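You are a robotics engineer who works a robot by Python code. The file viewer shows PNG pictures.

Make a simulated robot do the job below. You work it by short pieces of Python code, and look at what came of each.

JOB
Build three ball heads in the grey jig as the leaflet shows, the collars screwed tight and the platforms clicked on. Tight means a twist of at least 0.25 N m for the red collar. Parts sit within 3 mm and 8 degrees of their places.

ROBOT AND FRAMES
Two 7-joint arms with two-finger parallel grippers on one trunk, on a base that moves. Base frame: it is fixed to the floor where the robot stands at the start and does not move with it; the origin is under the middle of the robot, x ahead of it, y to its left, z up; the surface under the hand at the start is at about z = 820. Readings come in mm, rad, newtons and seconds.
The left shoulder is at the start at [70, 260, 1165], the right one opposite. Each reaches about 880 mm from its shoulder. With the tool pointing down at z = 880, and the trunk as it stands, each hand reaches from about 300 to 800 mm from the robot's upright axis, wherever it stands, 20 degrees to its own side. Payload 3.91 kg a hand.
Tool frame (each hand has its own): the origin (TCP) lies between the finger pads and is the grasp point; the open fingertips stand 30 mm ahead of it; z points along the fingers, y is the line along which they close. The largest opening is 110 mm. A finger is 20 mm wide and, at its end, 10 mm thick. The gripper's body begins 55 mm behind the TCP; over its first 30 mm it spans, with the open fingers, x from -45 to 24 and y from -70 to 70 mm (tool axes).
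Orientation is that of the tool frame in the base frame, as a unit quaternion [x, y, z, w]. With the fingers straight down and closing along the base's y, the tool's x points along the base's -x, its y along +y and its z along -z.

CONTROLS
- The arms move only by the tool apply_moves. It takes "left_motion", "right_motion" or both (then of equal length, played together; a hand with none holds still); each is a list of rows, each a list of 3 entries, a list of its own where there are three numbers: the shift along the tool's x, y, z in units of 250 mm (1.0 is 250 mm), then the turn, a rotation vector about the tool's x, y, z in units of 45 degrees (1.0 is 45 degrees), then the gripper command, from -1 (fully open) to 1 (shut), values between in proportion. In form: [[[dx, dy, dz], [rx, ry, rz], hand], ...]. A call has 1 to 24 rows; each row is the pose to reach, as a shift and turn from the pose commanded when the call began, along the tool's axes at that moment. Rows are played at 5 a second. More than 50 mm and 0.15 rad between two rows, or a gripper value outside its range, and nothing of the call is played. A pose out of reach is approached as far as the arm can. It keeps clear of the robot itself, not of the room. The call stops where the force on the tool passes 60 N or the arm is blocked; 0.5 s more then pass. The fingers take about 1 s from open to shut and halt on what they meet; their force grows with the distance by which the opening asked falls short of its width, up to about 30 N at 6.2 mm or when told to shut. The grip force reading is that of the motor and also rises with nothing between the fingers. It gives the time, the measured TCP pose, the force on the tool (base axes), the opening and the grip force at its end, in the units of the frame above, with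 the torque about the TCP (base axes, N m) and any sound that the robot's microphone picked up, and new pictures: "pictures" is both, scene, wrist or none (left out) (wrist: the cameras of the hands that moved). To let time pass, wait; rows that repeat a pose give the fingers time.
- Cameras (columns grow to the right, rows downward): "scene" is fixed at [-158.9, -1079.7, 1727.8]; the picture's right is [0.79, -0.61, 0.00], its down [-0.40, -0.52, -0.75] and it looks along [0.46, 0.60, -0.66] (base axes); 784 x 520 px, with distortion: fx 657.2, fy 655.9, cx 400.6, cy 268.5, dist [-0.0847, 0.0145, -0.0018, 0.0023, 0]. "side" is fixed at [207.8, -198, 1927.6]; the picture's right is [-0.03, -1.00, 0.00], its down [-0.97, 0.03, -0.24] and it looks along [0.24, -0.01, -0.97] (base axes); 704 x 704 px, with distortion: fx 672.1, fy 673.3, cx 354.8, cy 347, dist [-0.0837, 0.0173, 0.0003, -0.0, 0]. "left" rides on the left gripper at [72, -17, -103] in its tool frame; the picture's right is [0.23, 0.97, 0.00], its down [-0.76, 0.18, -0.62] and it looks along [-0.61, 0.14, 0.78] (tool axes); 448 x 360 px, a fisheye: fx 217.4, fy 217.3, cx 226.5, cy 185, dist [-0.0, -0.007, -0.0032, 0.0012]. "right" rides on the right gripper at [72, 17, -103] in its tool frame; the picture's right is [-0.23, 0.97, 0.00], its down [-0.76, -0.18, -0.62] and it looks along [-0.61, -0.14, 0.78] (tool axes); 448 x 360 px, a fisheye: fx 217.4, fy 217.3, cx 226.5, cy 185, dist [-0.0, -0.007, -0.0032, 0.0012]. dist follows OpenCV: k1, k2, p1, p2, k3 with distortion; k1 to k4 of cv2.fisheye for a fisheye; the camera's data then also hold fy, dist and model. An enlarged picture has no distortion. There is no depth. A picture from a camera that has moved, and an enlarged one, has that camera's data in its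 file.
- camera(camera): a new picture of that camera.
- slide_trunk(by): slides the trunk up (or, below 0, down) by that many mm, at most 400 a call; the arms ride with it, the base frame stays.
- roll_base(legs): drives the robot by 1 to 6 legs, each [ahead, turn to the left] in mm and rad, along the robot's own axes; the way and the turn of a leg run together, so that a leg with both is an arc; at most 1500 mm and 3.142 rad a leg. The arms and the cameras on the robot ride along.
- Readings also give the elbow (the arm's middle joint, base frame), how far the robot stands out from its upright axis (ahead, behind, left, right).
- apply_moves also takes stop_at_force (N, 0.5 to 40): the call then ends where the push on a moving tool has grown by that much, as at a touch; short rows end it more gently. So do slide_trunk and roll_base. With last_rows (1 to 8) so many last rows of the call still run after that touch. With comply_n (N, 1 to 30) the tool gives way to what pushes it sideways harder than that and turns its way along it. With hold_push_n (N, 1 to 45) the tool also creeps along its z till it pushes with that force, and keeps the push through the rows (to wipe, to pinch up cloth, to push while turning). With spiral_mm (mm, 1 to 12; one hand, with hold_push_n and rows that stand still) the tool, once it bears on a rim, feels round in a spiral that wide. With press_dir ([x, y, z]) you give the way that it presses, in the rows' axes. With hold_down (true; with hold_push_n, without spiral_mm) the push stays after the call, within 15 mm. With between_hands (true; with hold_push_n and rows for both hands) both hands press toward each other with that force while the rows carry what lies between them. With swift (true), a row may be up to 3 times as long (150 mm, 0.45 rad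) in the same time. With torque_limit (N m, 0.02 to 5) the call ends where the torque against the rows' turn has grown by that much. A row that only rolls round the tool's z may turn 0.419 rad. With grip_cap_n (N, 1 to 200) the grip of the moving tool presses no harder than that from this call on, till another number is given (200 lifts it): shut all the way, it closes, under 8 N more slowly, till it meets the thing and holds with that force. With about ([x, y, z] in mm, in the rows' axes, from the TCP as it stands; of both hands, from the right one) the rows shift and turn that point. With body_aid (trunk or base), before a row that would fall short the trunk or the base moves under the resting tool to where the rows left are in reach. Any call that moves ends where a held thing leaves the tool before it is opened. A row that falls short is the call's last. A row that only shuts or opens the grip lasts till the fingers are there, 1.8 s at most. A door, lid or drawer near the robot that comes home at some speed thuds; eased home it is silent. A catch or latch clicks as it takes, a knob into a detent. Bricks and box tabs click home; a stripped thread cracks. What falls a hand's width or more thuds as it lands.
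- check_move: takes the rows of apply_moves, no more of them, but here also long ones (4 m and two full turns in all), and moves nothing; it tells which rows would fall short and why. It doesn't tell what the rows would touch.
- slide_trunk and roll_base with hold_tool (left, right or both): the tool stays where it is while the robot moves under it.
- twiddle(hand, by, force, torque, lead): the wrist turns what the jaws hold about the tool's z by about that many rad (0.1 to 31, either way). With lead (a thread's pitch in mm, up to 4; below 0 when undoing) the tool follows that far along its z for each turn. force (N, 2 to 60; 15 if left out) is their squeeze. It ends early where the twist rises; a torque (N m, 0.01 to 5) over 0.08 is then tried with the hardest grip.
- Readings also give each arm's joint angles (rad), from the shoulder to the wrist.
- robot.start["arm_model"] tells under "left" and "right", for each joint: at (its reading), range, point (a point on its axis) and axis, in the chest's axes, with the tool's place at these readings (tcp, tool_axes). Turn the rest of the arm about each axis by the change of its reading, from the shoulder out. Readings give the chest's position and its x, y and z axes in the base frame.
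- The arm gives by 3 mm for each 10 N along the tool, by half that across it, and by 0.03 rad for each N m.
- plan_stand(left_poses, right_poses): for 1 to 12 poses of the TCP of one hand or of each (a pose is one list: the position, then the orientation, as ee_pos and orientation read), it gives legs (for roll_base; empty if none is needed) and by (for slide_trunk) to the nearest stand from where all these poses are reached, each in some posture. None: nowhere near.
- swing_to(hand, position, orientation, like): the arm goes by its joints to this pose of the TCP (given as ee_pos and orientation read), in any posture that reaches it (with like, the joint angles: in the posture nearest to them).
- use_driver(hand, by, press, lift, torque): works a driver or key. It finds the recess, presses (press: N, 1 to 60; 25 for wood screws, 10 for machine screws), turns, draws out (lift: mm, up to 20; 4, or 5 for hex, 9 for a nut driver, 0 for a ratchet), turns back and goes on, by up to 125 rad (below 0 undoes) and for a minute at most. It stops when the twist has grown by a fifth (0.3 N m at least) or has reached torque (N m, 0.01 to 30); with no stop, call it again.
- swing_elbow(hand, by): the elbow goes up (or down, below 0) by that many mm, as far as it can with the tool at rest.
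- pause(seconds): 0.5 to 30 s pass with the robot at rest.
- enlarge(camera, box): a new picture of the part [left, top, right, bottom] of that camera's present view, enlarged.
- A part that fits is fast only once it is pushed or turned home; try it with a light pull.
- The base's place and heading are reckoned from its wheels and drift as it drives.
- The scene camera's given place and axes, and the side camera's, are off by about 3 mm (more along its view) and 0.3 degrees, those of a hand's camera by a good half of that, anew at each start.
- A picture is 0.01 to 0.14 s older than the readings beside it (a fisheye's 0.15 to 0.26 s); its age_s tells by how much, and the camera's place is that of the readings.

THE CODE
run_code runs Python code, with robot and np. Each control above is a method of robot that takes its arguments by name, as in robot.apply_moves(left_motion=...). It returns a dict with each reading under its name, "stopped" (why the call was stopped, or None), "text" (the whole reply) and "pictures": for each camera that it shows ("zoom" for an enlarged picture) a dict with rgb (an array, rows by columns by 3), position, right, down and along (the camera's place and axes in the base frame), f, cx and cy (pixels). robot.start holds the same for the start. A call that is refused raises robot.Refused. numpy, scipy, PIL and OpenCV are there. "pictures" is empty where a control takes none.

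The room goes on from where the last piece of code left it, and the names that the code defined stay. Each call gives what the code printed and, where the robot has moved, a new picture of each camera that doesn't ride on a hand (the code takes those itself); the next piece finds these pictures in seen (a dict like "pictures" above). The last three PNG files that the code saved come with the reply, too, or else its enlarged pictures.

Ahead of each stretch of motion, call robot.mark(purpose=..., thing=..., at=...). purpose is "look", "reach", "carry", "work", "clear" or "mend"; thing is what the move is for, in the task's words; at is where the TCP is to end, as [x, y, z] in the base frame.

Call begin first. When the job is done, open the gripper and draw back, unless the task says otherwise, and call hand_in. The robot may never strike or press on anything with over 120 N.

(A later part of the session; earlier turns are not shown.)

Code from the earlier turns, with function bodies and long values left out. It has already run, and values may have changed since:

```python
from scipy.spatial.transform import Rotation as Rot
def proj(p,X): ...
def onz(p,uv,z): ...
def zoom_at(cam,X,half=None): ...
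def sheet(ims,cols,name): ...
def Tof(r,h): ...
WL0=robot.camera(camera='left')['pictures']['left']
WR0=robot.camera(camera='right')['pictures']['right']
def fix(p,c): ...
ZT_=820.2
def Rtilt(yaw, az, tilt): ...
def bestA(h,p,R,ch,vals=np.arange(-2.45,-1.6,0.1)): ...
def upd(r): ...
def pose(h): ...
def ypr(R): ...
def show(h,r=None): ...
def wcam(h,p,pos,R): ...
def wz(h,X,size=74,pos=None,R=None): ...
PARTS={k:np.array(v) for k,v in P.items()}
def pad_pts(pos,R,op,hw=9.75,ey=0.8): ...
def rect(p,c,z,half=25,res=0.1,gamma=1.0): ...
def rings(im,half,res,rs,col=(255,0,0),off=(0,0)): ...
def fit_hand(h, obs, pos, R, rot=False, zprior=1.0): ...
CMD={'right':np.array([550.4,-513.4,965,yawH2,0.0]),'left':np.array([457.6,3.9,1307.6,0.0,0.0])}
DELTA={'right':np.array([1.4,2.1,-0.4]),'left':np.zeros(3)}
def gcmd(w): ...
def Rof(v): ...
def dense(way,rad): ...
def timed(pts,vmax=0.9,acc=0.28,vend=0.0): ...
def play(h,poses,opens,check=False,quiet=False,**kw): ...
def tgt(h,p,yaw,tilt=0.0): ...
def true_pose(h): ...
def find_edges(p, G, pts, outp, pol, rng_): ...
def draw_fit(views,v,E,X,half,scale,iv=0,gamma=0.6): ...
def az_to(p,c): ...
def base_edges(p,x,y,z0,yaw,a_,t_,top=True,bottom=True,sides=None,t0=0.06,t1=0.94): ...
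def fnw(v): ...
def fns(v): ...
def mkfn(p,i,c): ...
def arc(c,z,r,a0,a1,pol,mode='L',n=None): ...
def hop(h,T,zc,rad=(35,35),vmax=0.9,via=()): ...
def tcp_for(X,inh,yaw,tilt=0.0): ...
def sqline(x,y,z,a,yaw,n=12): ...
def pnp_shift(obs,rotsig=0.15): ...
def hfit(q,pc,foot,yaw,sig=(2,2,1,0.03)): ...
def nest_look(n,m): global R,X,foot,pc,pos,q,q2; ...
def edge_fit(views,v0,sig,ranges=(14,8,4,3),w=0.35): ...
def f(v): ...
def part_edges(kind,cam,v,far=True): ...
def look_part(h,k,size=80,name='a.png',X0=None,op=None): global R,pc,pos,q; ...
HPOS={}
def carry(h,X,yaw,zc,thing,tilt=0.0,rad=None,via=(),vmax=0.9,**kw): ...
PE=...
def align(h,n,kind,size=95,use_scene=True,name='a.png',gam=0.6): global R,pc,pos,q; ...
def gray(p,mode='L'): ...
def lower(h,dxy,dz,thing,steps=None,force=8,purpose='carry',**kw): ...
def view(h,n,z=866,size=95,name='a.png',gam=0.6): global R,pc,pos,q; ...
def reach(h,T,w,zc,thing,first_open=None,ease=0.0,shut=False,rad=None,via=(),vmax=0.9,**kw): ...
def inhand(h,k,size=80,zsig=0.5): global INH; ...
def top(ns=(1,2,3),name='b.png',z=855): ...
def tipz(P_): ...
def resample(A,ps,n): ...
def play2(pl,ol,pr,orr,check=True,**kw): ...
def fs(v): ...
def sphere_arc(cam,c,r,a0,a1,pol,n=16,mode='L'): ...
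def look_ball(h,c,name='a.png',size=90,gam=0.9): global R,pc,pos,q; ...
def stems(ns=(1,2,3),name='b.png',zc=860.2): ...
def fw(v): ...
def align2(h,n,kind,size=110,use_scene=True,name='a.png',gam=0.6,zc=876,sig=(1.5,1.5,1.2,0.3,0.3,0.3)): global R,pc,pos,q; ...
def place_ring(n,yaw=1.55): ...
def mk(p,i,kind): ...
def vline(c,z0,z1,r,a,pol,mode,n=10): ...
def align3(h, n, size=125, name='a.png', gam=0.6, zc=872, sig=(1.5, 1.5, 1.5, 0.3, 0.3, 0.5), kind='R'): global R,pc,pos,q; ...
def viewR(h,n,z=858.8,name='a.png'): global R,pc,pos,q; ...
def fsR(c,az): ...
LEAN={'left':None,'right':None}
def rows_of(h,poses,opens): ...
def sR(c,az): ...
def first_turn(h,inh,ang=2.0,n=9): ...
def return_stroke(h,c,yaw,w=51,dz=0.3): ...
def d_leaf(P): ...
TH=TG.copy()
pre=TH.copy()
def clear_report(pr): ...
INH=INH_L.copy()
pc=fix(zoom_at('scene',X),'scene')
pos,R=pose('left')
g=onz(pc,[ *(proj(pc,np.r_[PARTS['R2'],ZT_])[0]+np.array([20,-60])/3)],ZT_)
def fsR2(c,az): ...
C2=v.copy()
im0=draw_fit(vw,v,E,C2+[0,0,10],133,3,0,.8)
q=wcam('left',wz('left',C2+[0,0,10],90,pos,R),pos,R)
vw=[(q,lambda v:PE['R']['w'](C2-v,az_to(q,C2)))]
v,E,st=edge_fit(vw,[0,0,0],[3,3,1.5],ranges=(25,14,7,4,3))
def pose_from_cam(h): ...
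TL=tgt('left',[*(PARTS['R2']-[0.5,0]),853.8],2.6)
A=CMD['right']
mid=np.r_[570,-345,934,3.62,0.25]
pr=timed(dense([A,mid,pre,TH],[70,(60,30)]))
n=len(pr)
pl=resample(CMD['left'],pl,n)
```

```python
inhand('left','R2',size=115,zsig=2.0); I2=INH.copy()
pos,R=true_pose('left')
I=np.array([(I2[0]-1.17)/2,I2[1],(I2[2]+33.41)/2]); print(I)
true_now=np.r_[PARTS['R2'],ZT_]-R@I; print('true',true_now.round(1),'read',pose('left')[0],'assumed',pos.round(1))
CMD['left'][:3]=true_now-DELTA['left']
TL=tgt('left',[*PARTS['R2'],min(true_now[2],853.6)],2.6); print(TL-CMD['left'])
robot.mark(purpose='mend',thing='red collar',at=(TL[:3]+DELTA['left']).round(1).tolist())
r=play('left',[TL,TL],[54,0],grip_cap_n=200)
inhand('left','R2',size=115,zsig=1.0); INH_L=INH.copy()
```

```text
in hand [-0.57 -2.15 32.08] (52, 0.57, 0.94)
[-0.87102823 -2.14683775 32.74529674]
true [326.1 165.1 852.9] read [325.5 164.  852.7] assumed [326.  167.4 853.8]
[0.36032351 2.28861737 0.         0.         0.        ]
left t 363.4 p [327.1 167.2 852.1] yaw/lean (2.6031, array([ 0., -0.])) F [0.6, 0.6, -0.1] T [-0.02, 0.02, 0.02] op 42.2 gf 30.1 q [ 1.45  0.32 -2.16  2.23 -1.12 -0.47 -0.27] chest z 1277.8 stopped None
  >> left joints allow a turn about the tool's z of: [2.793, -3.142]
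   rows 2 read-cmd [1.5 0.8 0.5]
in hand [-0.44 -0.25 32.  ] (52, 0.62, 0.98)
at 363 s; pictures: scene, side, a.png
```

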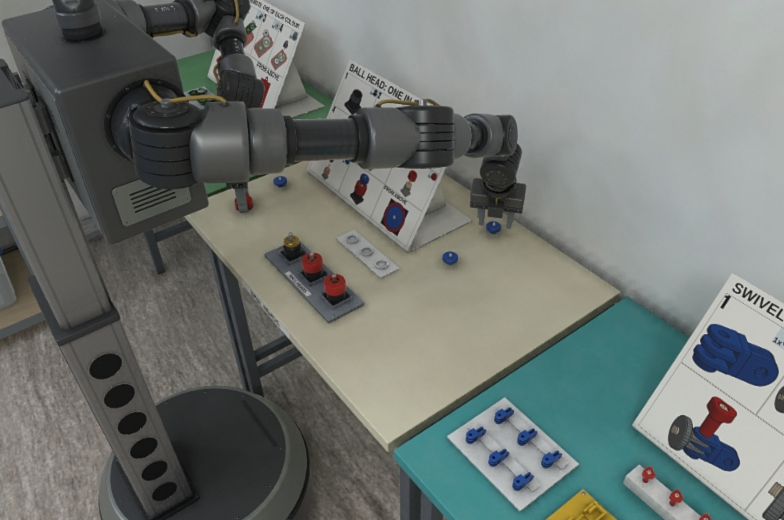

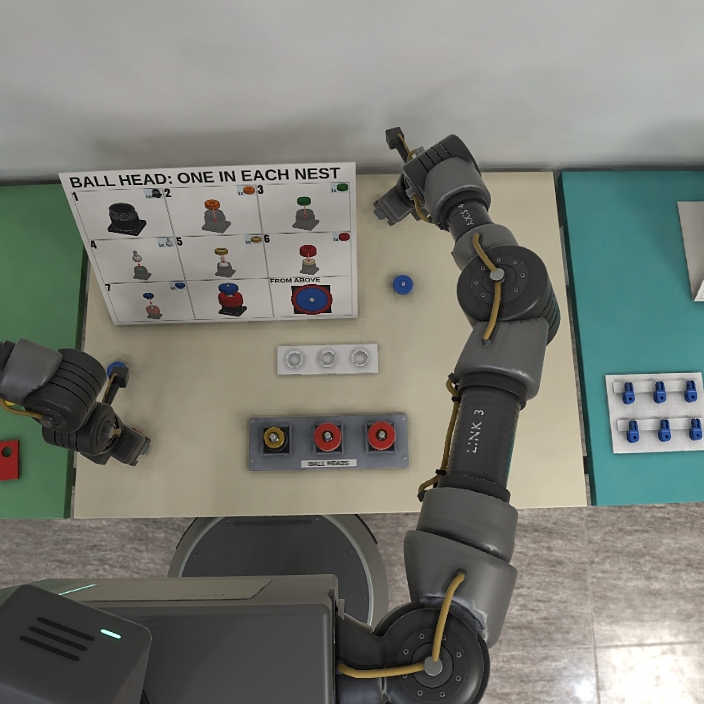

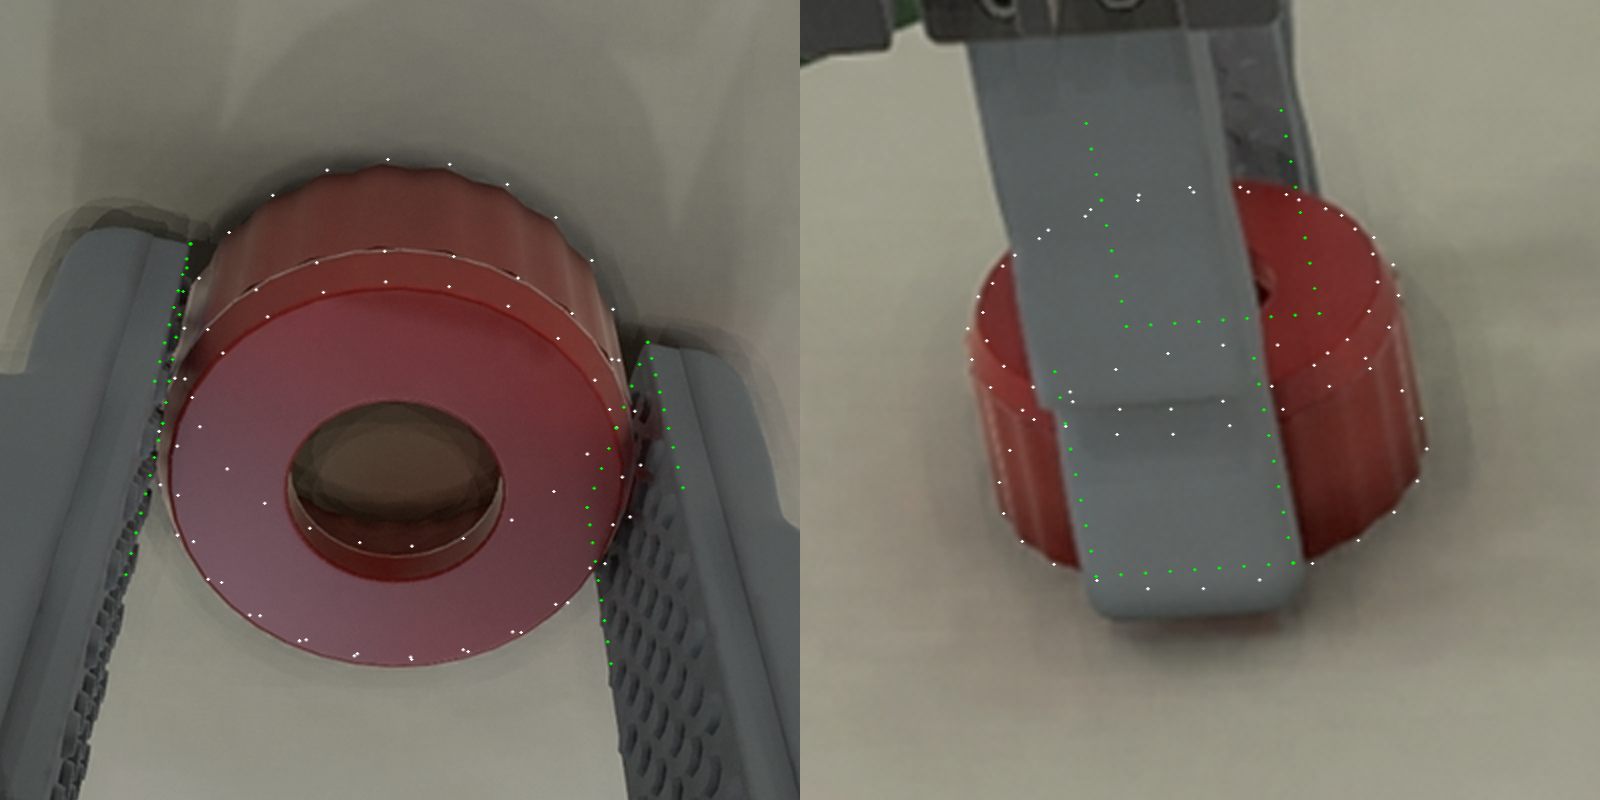

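```python
CMD['left'][:3]+= [0.6,0.2,-0.7]
HAND='left'; INH=INH_L.copy()
r=carry('left',np.r_[HPOS[1],877.0],2.6,933,'red collar',rad=((50,70),(35,14)),vmax=0.7)
if r['stopped'] is None: v,P_=align2('left',1,'R',size=125,name='a.png',zc=878)
```

```text
left t 366.5 p [321.2 -77.8 909.5] yaw/lean (2.6031, array([0.0005, 0.0019])) F [0.6, -0.3, -1.1] T [0.0, 0.02, 0.04] op 42.2 gf 29.9 q [ 1.57 -0.32 -1.97  1.82 -1.18 -0.1   0.01] chest z 1277.9 stopped None
  >> left joints allow a turn about the tool's z of: [2.967, -2.967]
   rows 13 read-cmd [ 0.1 -1.7  1.8]
hand off [-0.04 -1.61 -0.58] in-hand [ 0.02  0.02 -0.05] (130, 0.31, 0.98) part [321.74 -76.23 876.37] to housing axis [0.02 1.58]
at 367 s; pictures: scene, side, a.png
```

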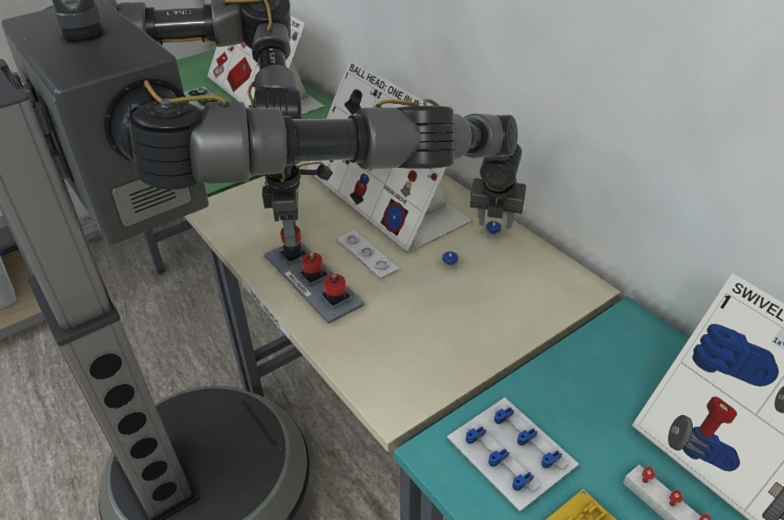

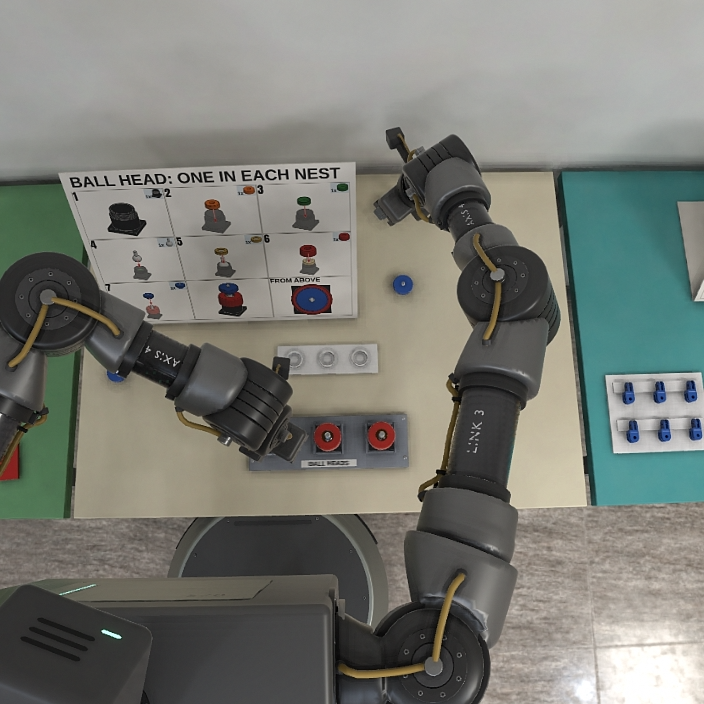

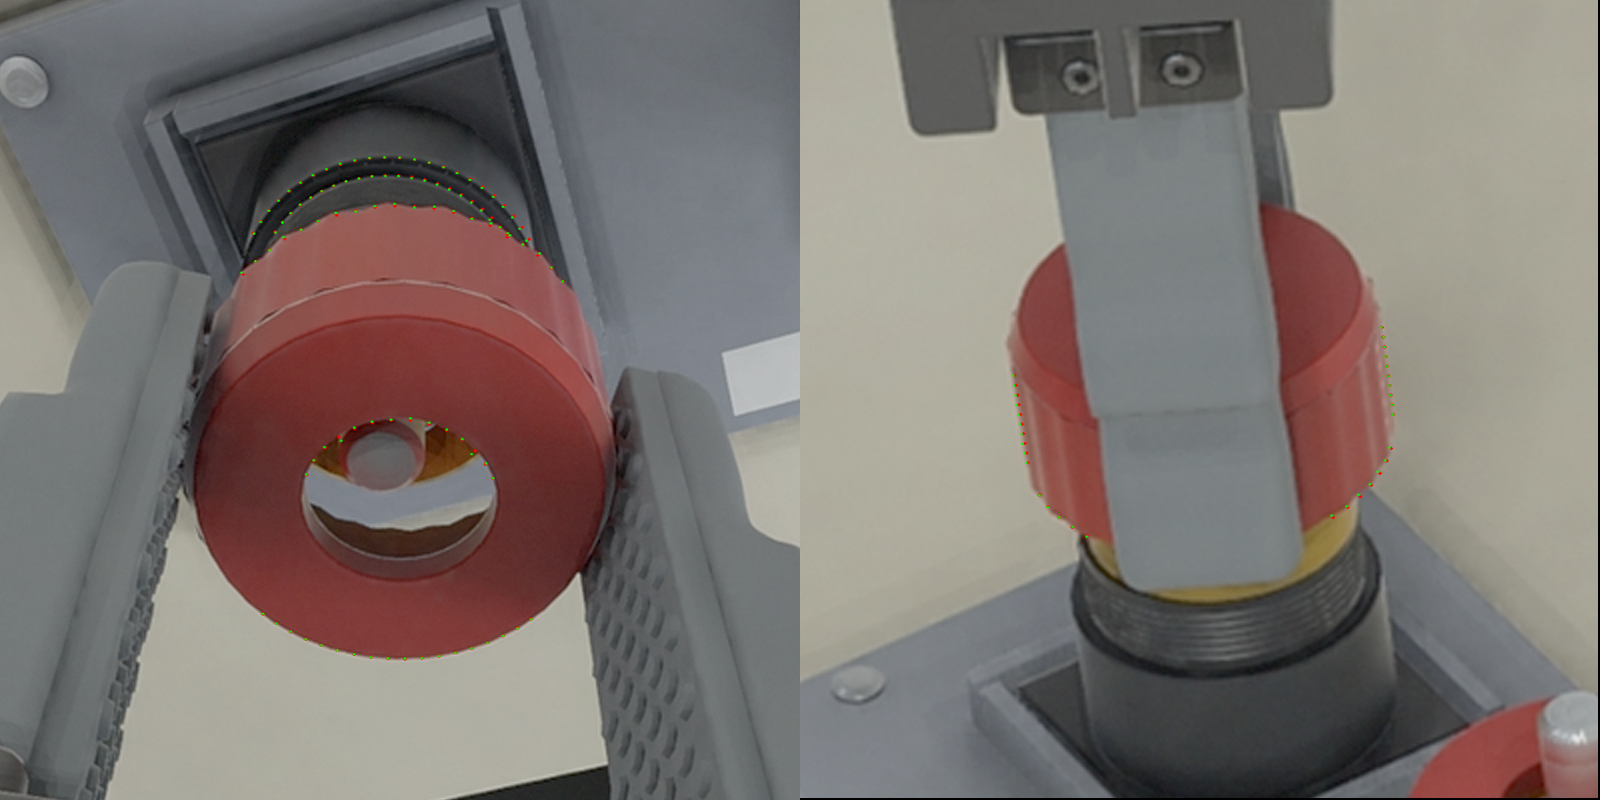

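```python
A_hover=CMD['left'].copy(); p_hover=pose('left')[0].copy()
r=lower('left',(0.0,1.4),20,'red collar',steps=[0.7,2.5,5,8,10.5,12.5,14,15.5,17,18.5,20,21],force=4)
d=pose('left')[0]-p_hover; print(d)
CMD['left']=A_hover+[0.0,1.4,d[2] if r['stopped'] else -21,0,0]
v,P_=align3('left',1)
```

```text
left t 369.3 p [320.7 -74.8 890.7] yaw/lean (2.6031, array([ 0., -0.])) F [-0.3, 0.5, 1.1] T [-0.03, 0.02, -0.04] op 42.2 gf 30.1 q [ 1.53 -0.32 -2.    1.79 -1.17 -0.12 -0.01] chest z 1277.8 stopped stopped in row 11 (left hand): the force on the tool changed by as much as was asked; the commanded pose now lies on the row's line, as far along as the tool got
  >> left joints allow a turn about the tool's z of: [2.967, -2.967] | stopped in row 11 (left hand): the force on the tool changed by as much as was asked; the commanded pose now lies on the row's line, as far along as the tool got
   rows 12 read-cmd [ -0.4   1.3 -17. ]
[ -0.5   3.  -18.8]
hand off [ 0.29 -0.18  0.04] in-hand [ 0.06 -0.01  0.01] (84, 0.32, 0.96) part [322.11 -73.44 858.25] to housing axis [-0.35 -1.2 ]
at 369 s; pictures: scene, side, a.png
```

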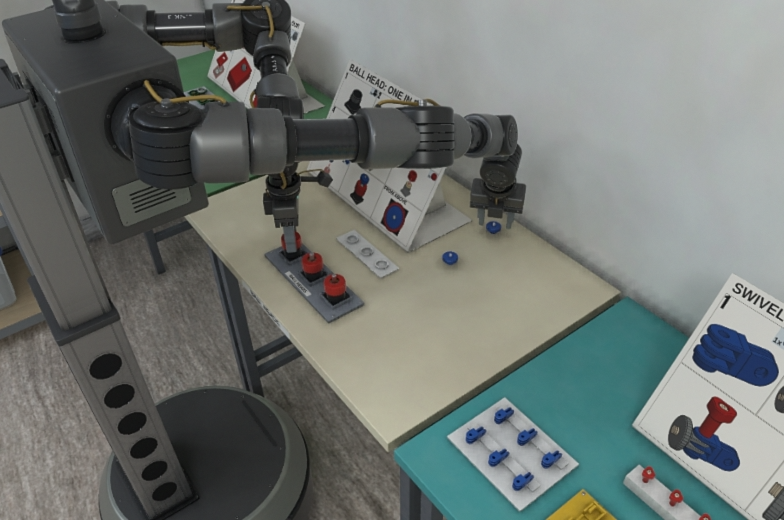

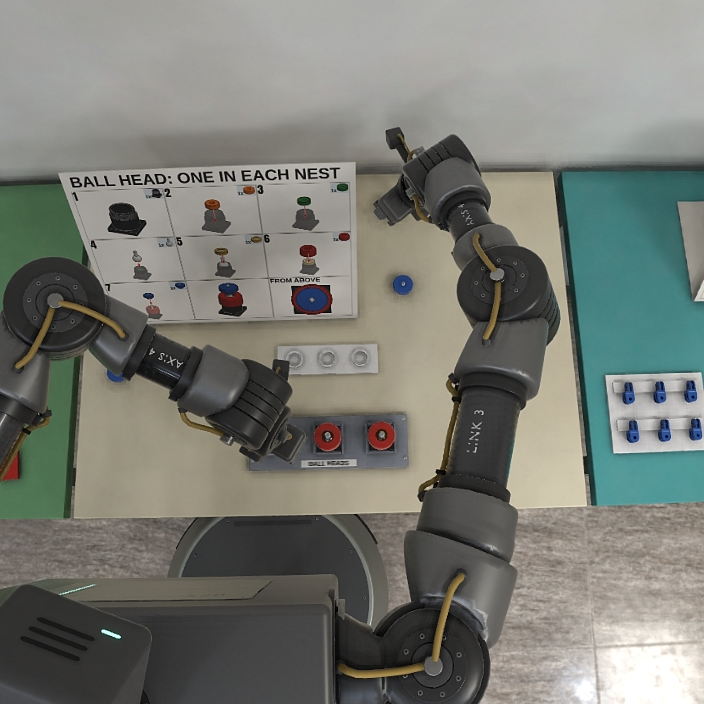

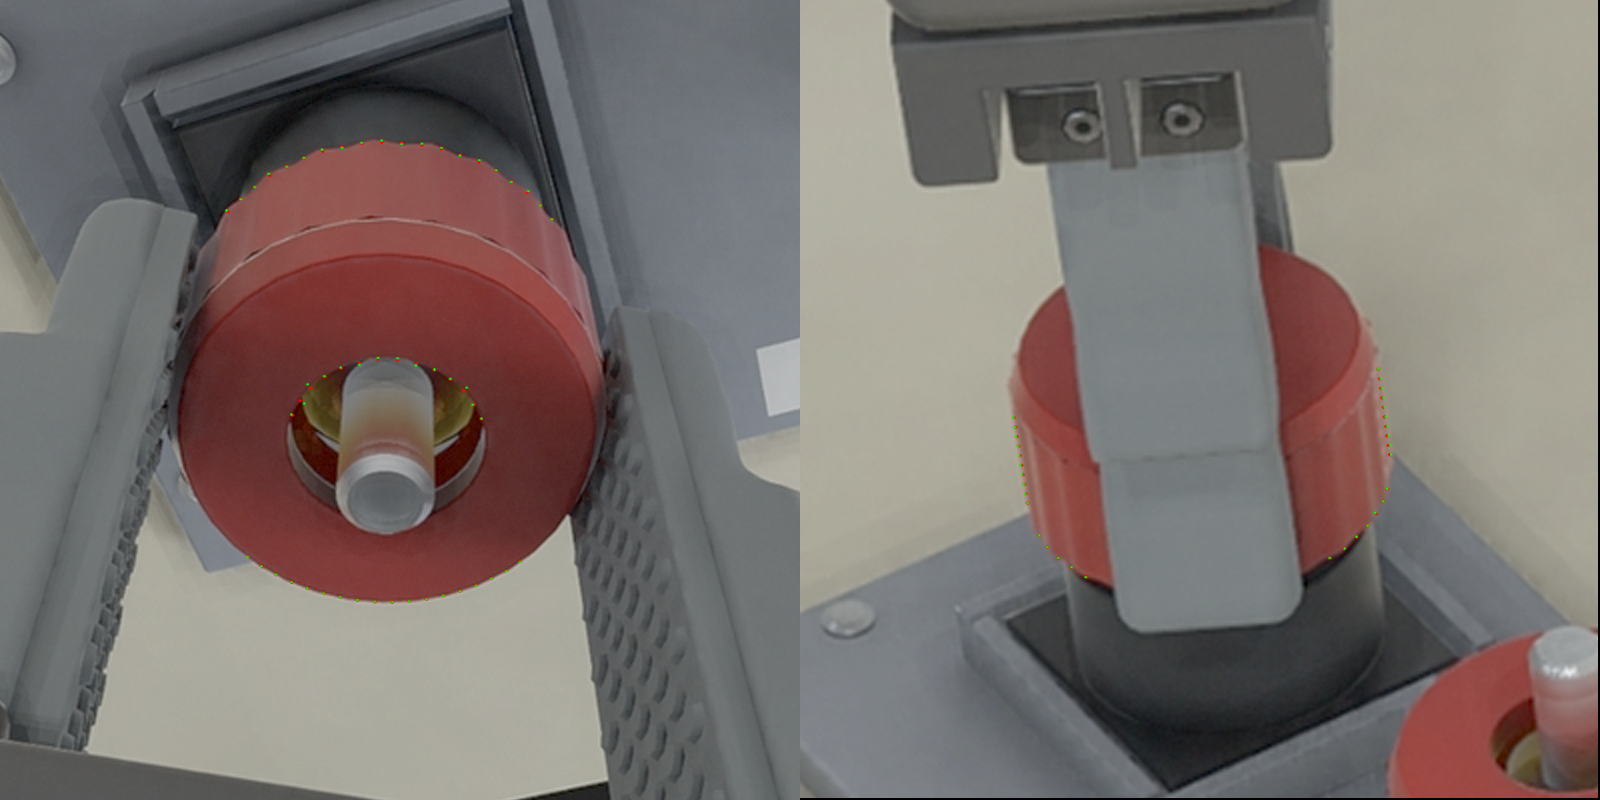

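```python
robot.mark(purpose='work',thing='red collar',at=(true_pose('left')[0]+[0,0,-4]).round(1).tolist())
r=upd(robot.twiddle(hand='left',by=27,force=15,torque=0.4,lead=1.25))
show('left',r)
viewR('left',1,z=854.9)
```

```text
left t 430.3 p [321.3 -74.8 888.6] yaw/lean (-0.3458, array([ 0.0059, -0.001 ])) F [-0.5, -0.6, 0.7] T [-0.01, -0.01, 0.03] op 64.3 gf 0.1 q [ 1.6  -0.36 -2.09  1.8  -1.05 -0.1  -2.93] chest z 1278.3 stopped None
  >> fingers rolled: 9.25 | strokes: 11
at 430 s; pictures: scene, side, a.png
```

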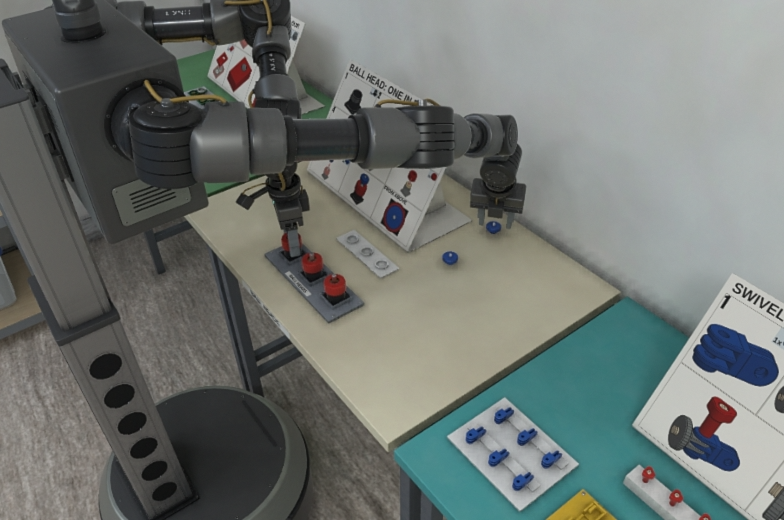

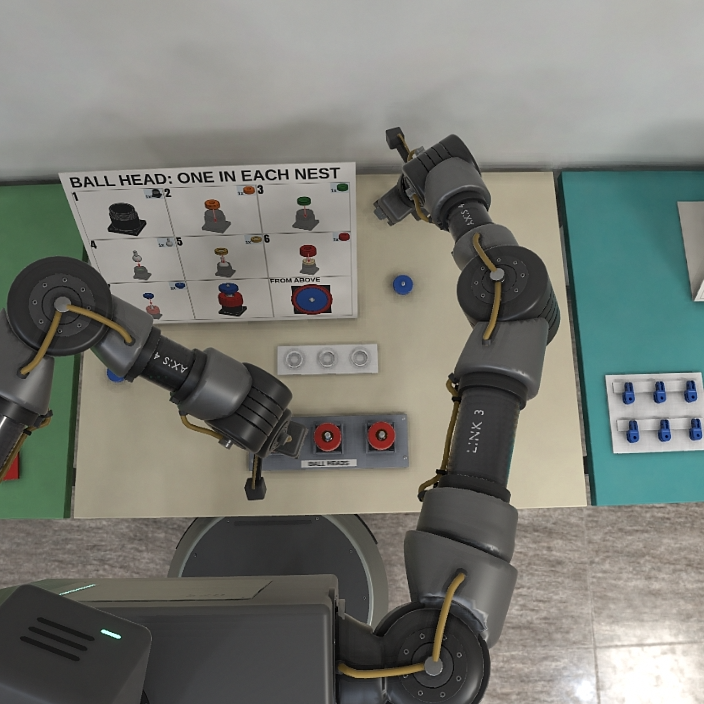

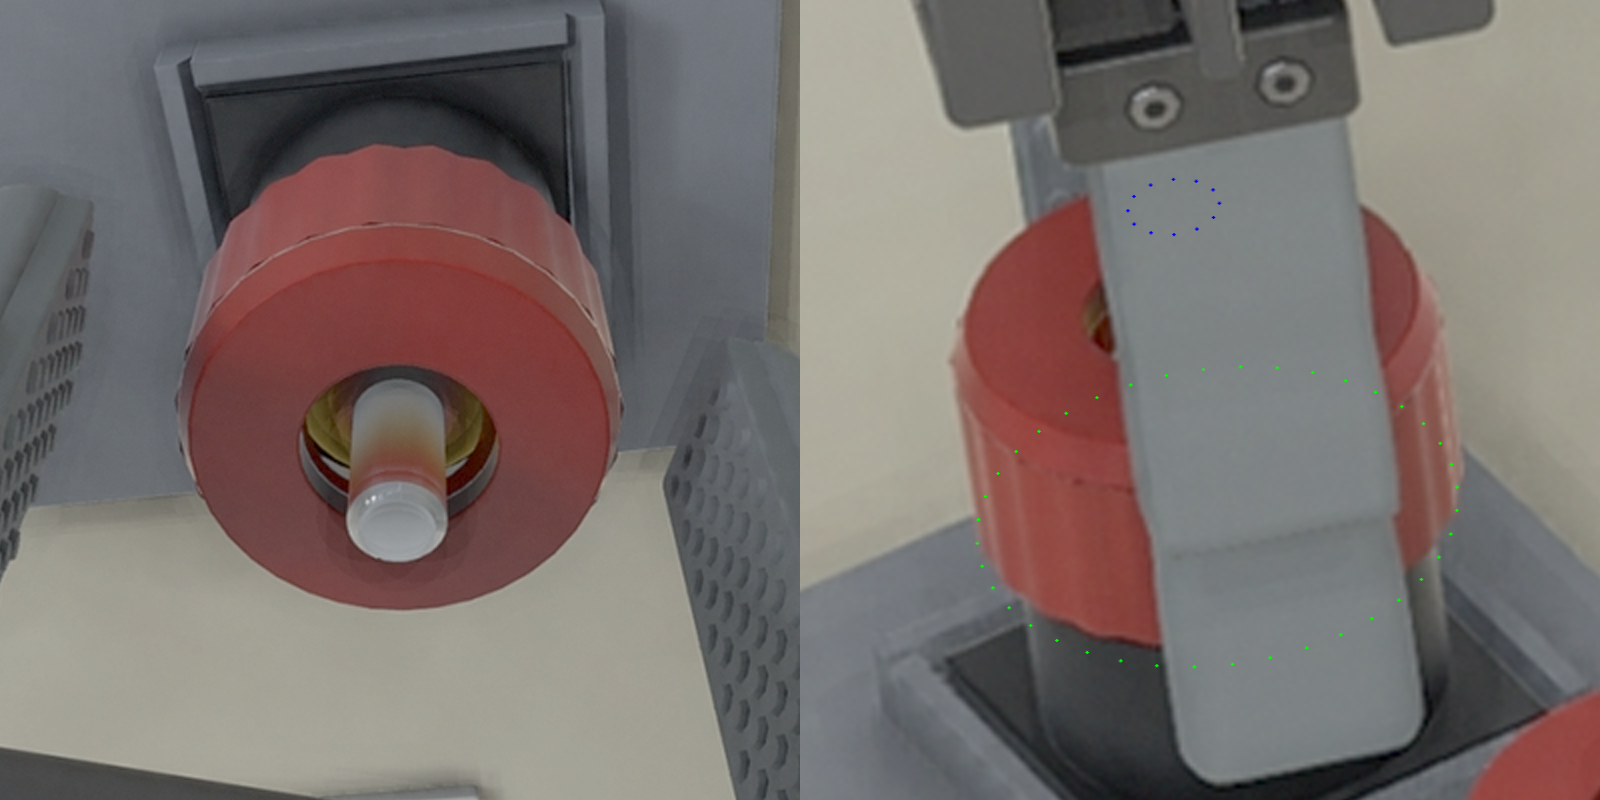

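```python
def collar_z(h,n):
    global HAND
    HAND=h; pc=fix(zoom_at('scene',np.r_[HPOS[n],868]),'scene')
    vw=[(pc,lambda v:sR(v,az_to(pc,v)))]
    v,E,st=edge_fit(vw,[*HPOS[n],856.5],[.4,.3,3],ranges=(10,6,4,3)); print('collar',v.round(2),st); return v
def tool_off(h,C):
    pos,R=pose(h); q=wcam(h,wz(h,C+[0,0,10],115,pos,R),pos,R)
    v,E,st=edge_fit([(q,lambda v:PE['R']['w'](v,az_to(q,v)))],C,[3,3,1.5],ranges=(25,14,7,4,3))
    I=R.T@(v-pos); print('collar in tool',I.round(2),st,'base shift',(v-pos)[:2].round(2)); return I,(v-pos)
CMD['left']=np.r_[pose('left')[0]-[-0.3,0.3,1.2],-0.3458,0.0]
C1=collar_z('left',1); I,dv=tool_off('left',C1)
print('left to turn',(C1[2]-854.8)/1.25*2*np.pi)
```

```text
collar [322.04 -74.71 857.24] (32, 0.24, 1.0)
collar in tool [ 1.01 -0.1  30.6 ] (52, 0.35, 0.98) base shift [-0.81  0.21]
left to turn 12.274066045669747
at 430 s; pictures: 563_zoom.png, 564_zoom.png
```

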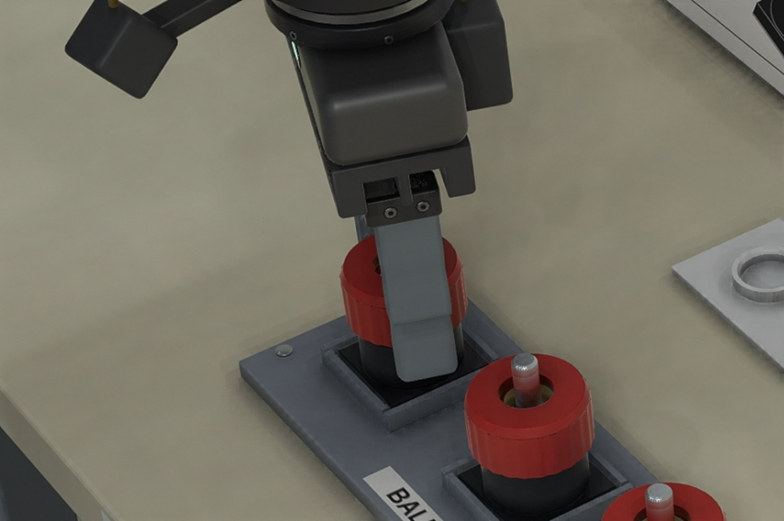

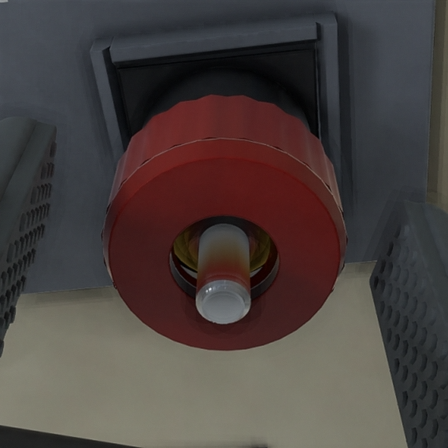

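```python
U=np.pi/4
def ease(n,a=0.62):
    t=np.arange(1,n+1)/n; return a*t+(1-a)*(3*t**2-2*t**3)
def back(h,ang,shift=(0,0,0),lean=None,shut=True,opened=False):
    A=CMD[h].copy(); R0=Rof(A)
    if lean is not None: R0=Rot.from_rotvec([lean[1],-lean[0],0]).as_matrix()@R0
    B=A.copy(); B[:3]+=shift; d=(R0.T@np.array(shift,float)/250).tolist(); Rl=Rot.from_matrix(R0.T@Rof(A))
    n=int(np.ceil(ang/0.335)); rows=[] if opened else [[[0,0,0],[0,0,0],gcmd(51)]]
    for a in np.r_[0.1,0.1+(ang-0.1)*ease(n)]:
        rows.append([d,((Rl*Rot.from_rotvec([0,0,-a])).as_rotvec()/U).tolist(),gcmd(51)])
    if shut: rows.append([rows[-1][0],rows[-1][1],1])
    B[3]+=ang
    robot.mark(purpose='work',thing='red collar',at=(B[:3]+DELTA[h]).round(1).tolist())
    r=upd(robot.apply_moves(**{h+'_motion':rows})); show(h,r)
    if r['stopped'] is None: CMD[h]=B
    return r
def stroke(h,ang,dz=0.7,lim=0.15):
    B=CMD[h].copy(); n=int(np.ceil(ang/0.3))
    rows=[[[0,0,dz/250],(Rot.from_rotvec([0,0,a]).as_rotvec()/U).tolist(),1] for a in np.r_[0.1,0.1+(ang-0.1)*ease(n)]]
    B[3]-=ang; B[2]-=dz
    robot.mark(purpose='work',thing='red collar',at=(B[:3]+DELTA[h]).round(1).tolist())
    r=upd(robot.apply_moves(**{h+'_motion':rows},torque_limit=lim)); show(h,r)
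    if r['stopped'] is None: CMD[h]=B
    return r
r=back('left',4.2,shift=(-0.4,0.1,0.8),lean=(0.004,-0.001),opened=True)
I,dv=tool_off('left',C1)
```

```text
left t 434.4 p [320.6 -75.8 890.1] yaw/lean (-2.4266, array([0., 0.])) F [-0.1, 1.0, 0.9] T [0.0, 0.02, 0.0] op 41.7 gf 29.5 q [ 1.47 -0.3  -1.93  1.78 -1.26 -0.17  1.21] chest z 1278.1 stopped None
  >> left joints allow a turn about the tool's z of: [4.189, -1.745]
collar in tool [ 0.9  -0.32 31.35] (52, 0.41, 0.98) base shift [0.47 0.83]
at 434 s; pictures: scene, side, 566_zoom.png
```

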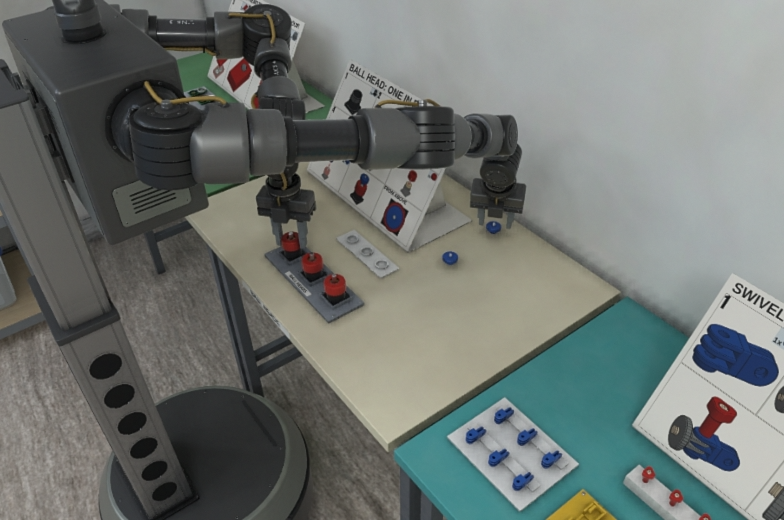

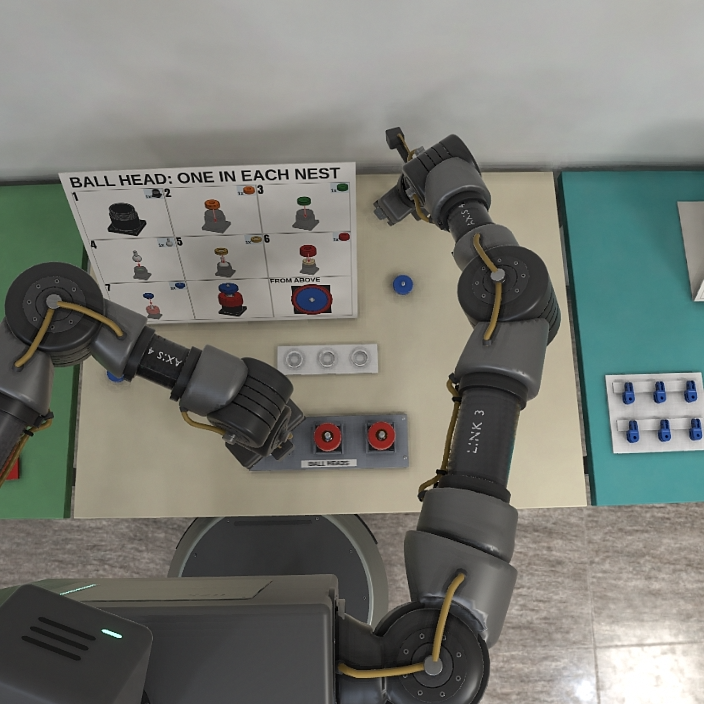

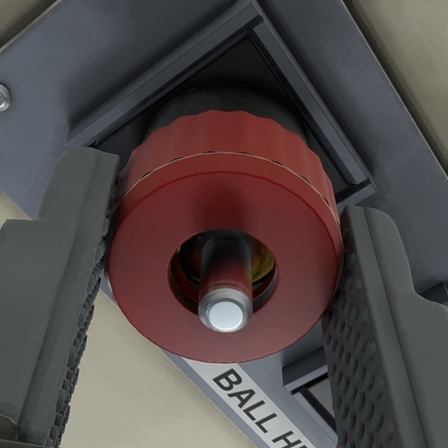

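```python
r=stroke('left',3.45)
if r['stopped'] is None:
    r=back('left',3.45,shift=(0.1,0.4,0))
    if r['stopped'] is None: r=stroke('left',3.45)
C1=collar_z('left',1); print('left to turn',(C1[2]-854.8)/1.25*2*np.pi)
viewR('left',1,z=854.9)
```

```text
left t 437.6 p [321.  -75.4 889.8] yaw/lean (0.4026, array([-0.0039, -0.0008])) F [-0.6, 0.8, -0.1] T [0.07, -0.02, 0.04] op 41.7 gf 29.6 q [ 1.55 -0.33 -2.03  1.79 -1.13 -0.12 -2.21] chest z 1280.4 stopped None
  >> left joints allow a turn about the tool's z of: [0.873, -5.236]
left t 442.1 p [320.4 -75.6 888.6] yaw/lean (-2.4285, array([-0.0002,  0.0063])) F [0.6, 1.5, 1.2] T [0.03, -0.02, 0.03] op 41.6 gf 29.6 q [ 1.47 -0.3  -1.95  1.78 -1.25 -0.16  1.21] chest z 1278.3 stopped None
  >> left joints allow a turn about the tool's z of: [4.189, -1.745]
left t 445.2 p [320.5 -75.3 889.3] yaw/lean (0.4007, array([-0.0086,  0.0023])) F [-1.5, -0.6, -0.2] T [-0.06, 0.06, 0.04] op 41.6 gf 30.2 q [ 1.52 -0.32 -2.01  1.79 -1.16 -0.13 -2.22] chest z 1279.1 stopped None
  >> left joints allow a turn about the tool's z of: [0.873, -5.236]
collar [321.92 -74.68 856.68] (26, 0.25, 1.0)
left to turn 9.47157524977745
at 445 s; pictures: scene, side, a.png
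```

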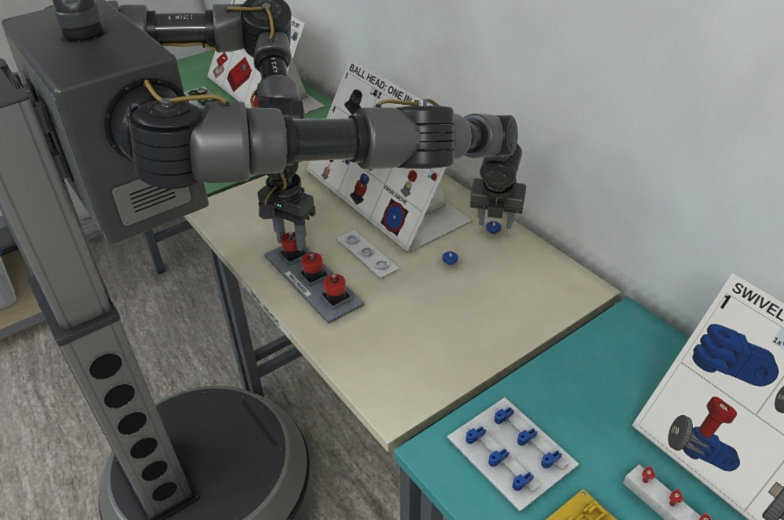

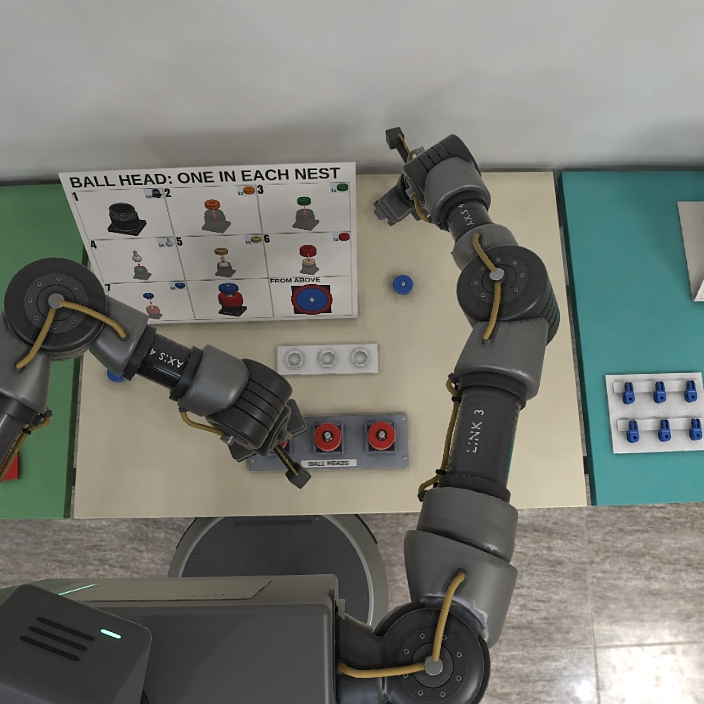

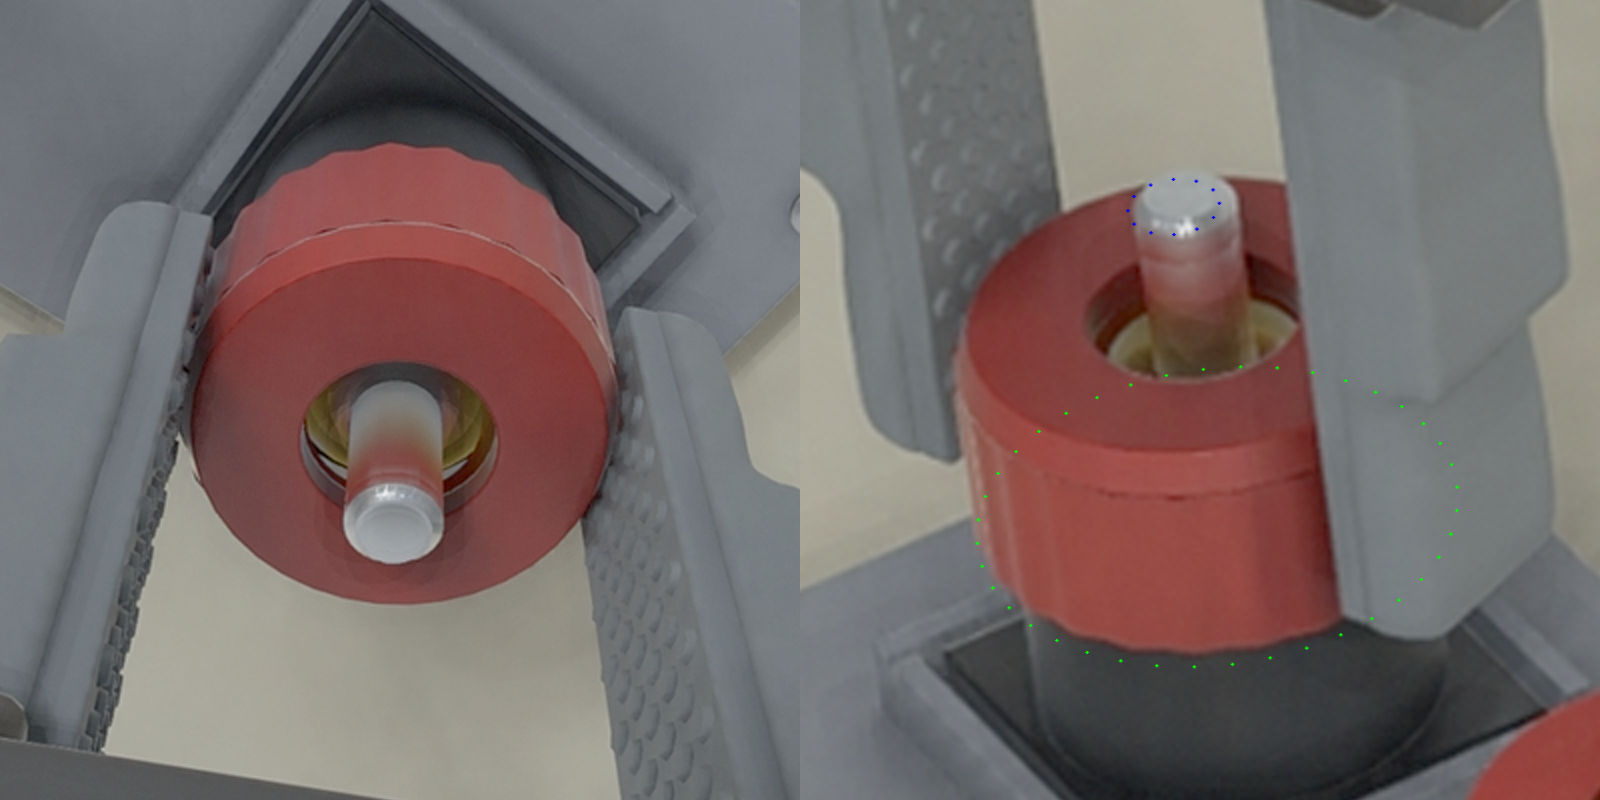

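```python
r=back('left',3.45,shift=(0.3,0.0,0.0),lean=(-0.003,0.003))
C1=collar_z('left',1); print('left to turn',(C1[2]-854.8)/1.25*2*np.pi)
if r['stopped'] is None and C1[2]>855.6:
    r=stroke('left',3.3,dz=1.2)
    if r['stopped'] is None:
        r=back('left',3.1,shift=(0,0,0.5),shut=False)
        C1=collar_z('left',1); print('left to turn',(C1[2]-854.8)/1.25*2*np.pi); I,dv=tool_off('left',C1)
viewR('left',1,z=854.9)
```

```text
left t 449.6 p [321.2 -74.3 888.5] yaw/lean (-2.4311, array([-0.0012, -0.0026])) F [-0.4, 1.0, 1.3] T [0.01, 0.0, 0.01] op 41.9 gf 29.8 q [ 1.46 -0.29 -1.92  1.78 -1.28 -0.18  1.2 ] chest z 1276.8 stopped None
  >> left joints allow a turn about the tool's z of: [4.189, -1.745]
collar [321.95 -74.7  856.16] (29, 0.29, 1.0)
left to turn 6.829265772942329
left t 452.5 p [319.9 -76.3 886.7] yaw/lean (0.5511, array([0.0019, 0.0005])) F [-0.3, 0.9, 2.4] T [0.16, 0.1, 0.0] op 41.9 gf 30.3 q [ 1.52 -0.32 -2.01  1.78 -1.17 -0.14 -2.07] chest z 1280.0 stopped None
  >> left joints allow a turn about the tool's z of: [0.873, -5.061]
left t 455.7 p [320.  -75.5 887.9] yaw/lean (-2.6259, array([0., 0.])) F [0.3, 0.3, 0.5] T [0.02, 0.04, -0.03] op 51.0 gf 0.0 q [ 1.45 -0.3  -1.94  1.77 -1.26 -0.18  1.  ] chest z 1281.7 stopped None
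  >> left joints allow a turn about the tool's z of: [4.014, -1.92]
collar [321.82 -74.67 855.43] (27, 0.19, 1.0)
left to turn 3.17932165076368
collar in tool [ 0.48 -0.58 31.82] (52, 0.33, 0.94) base shift [0.13 0.74]
at 456 s; pictures: scene, side, a.png
```

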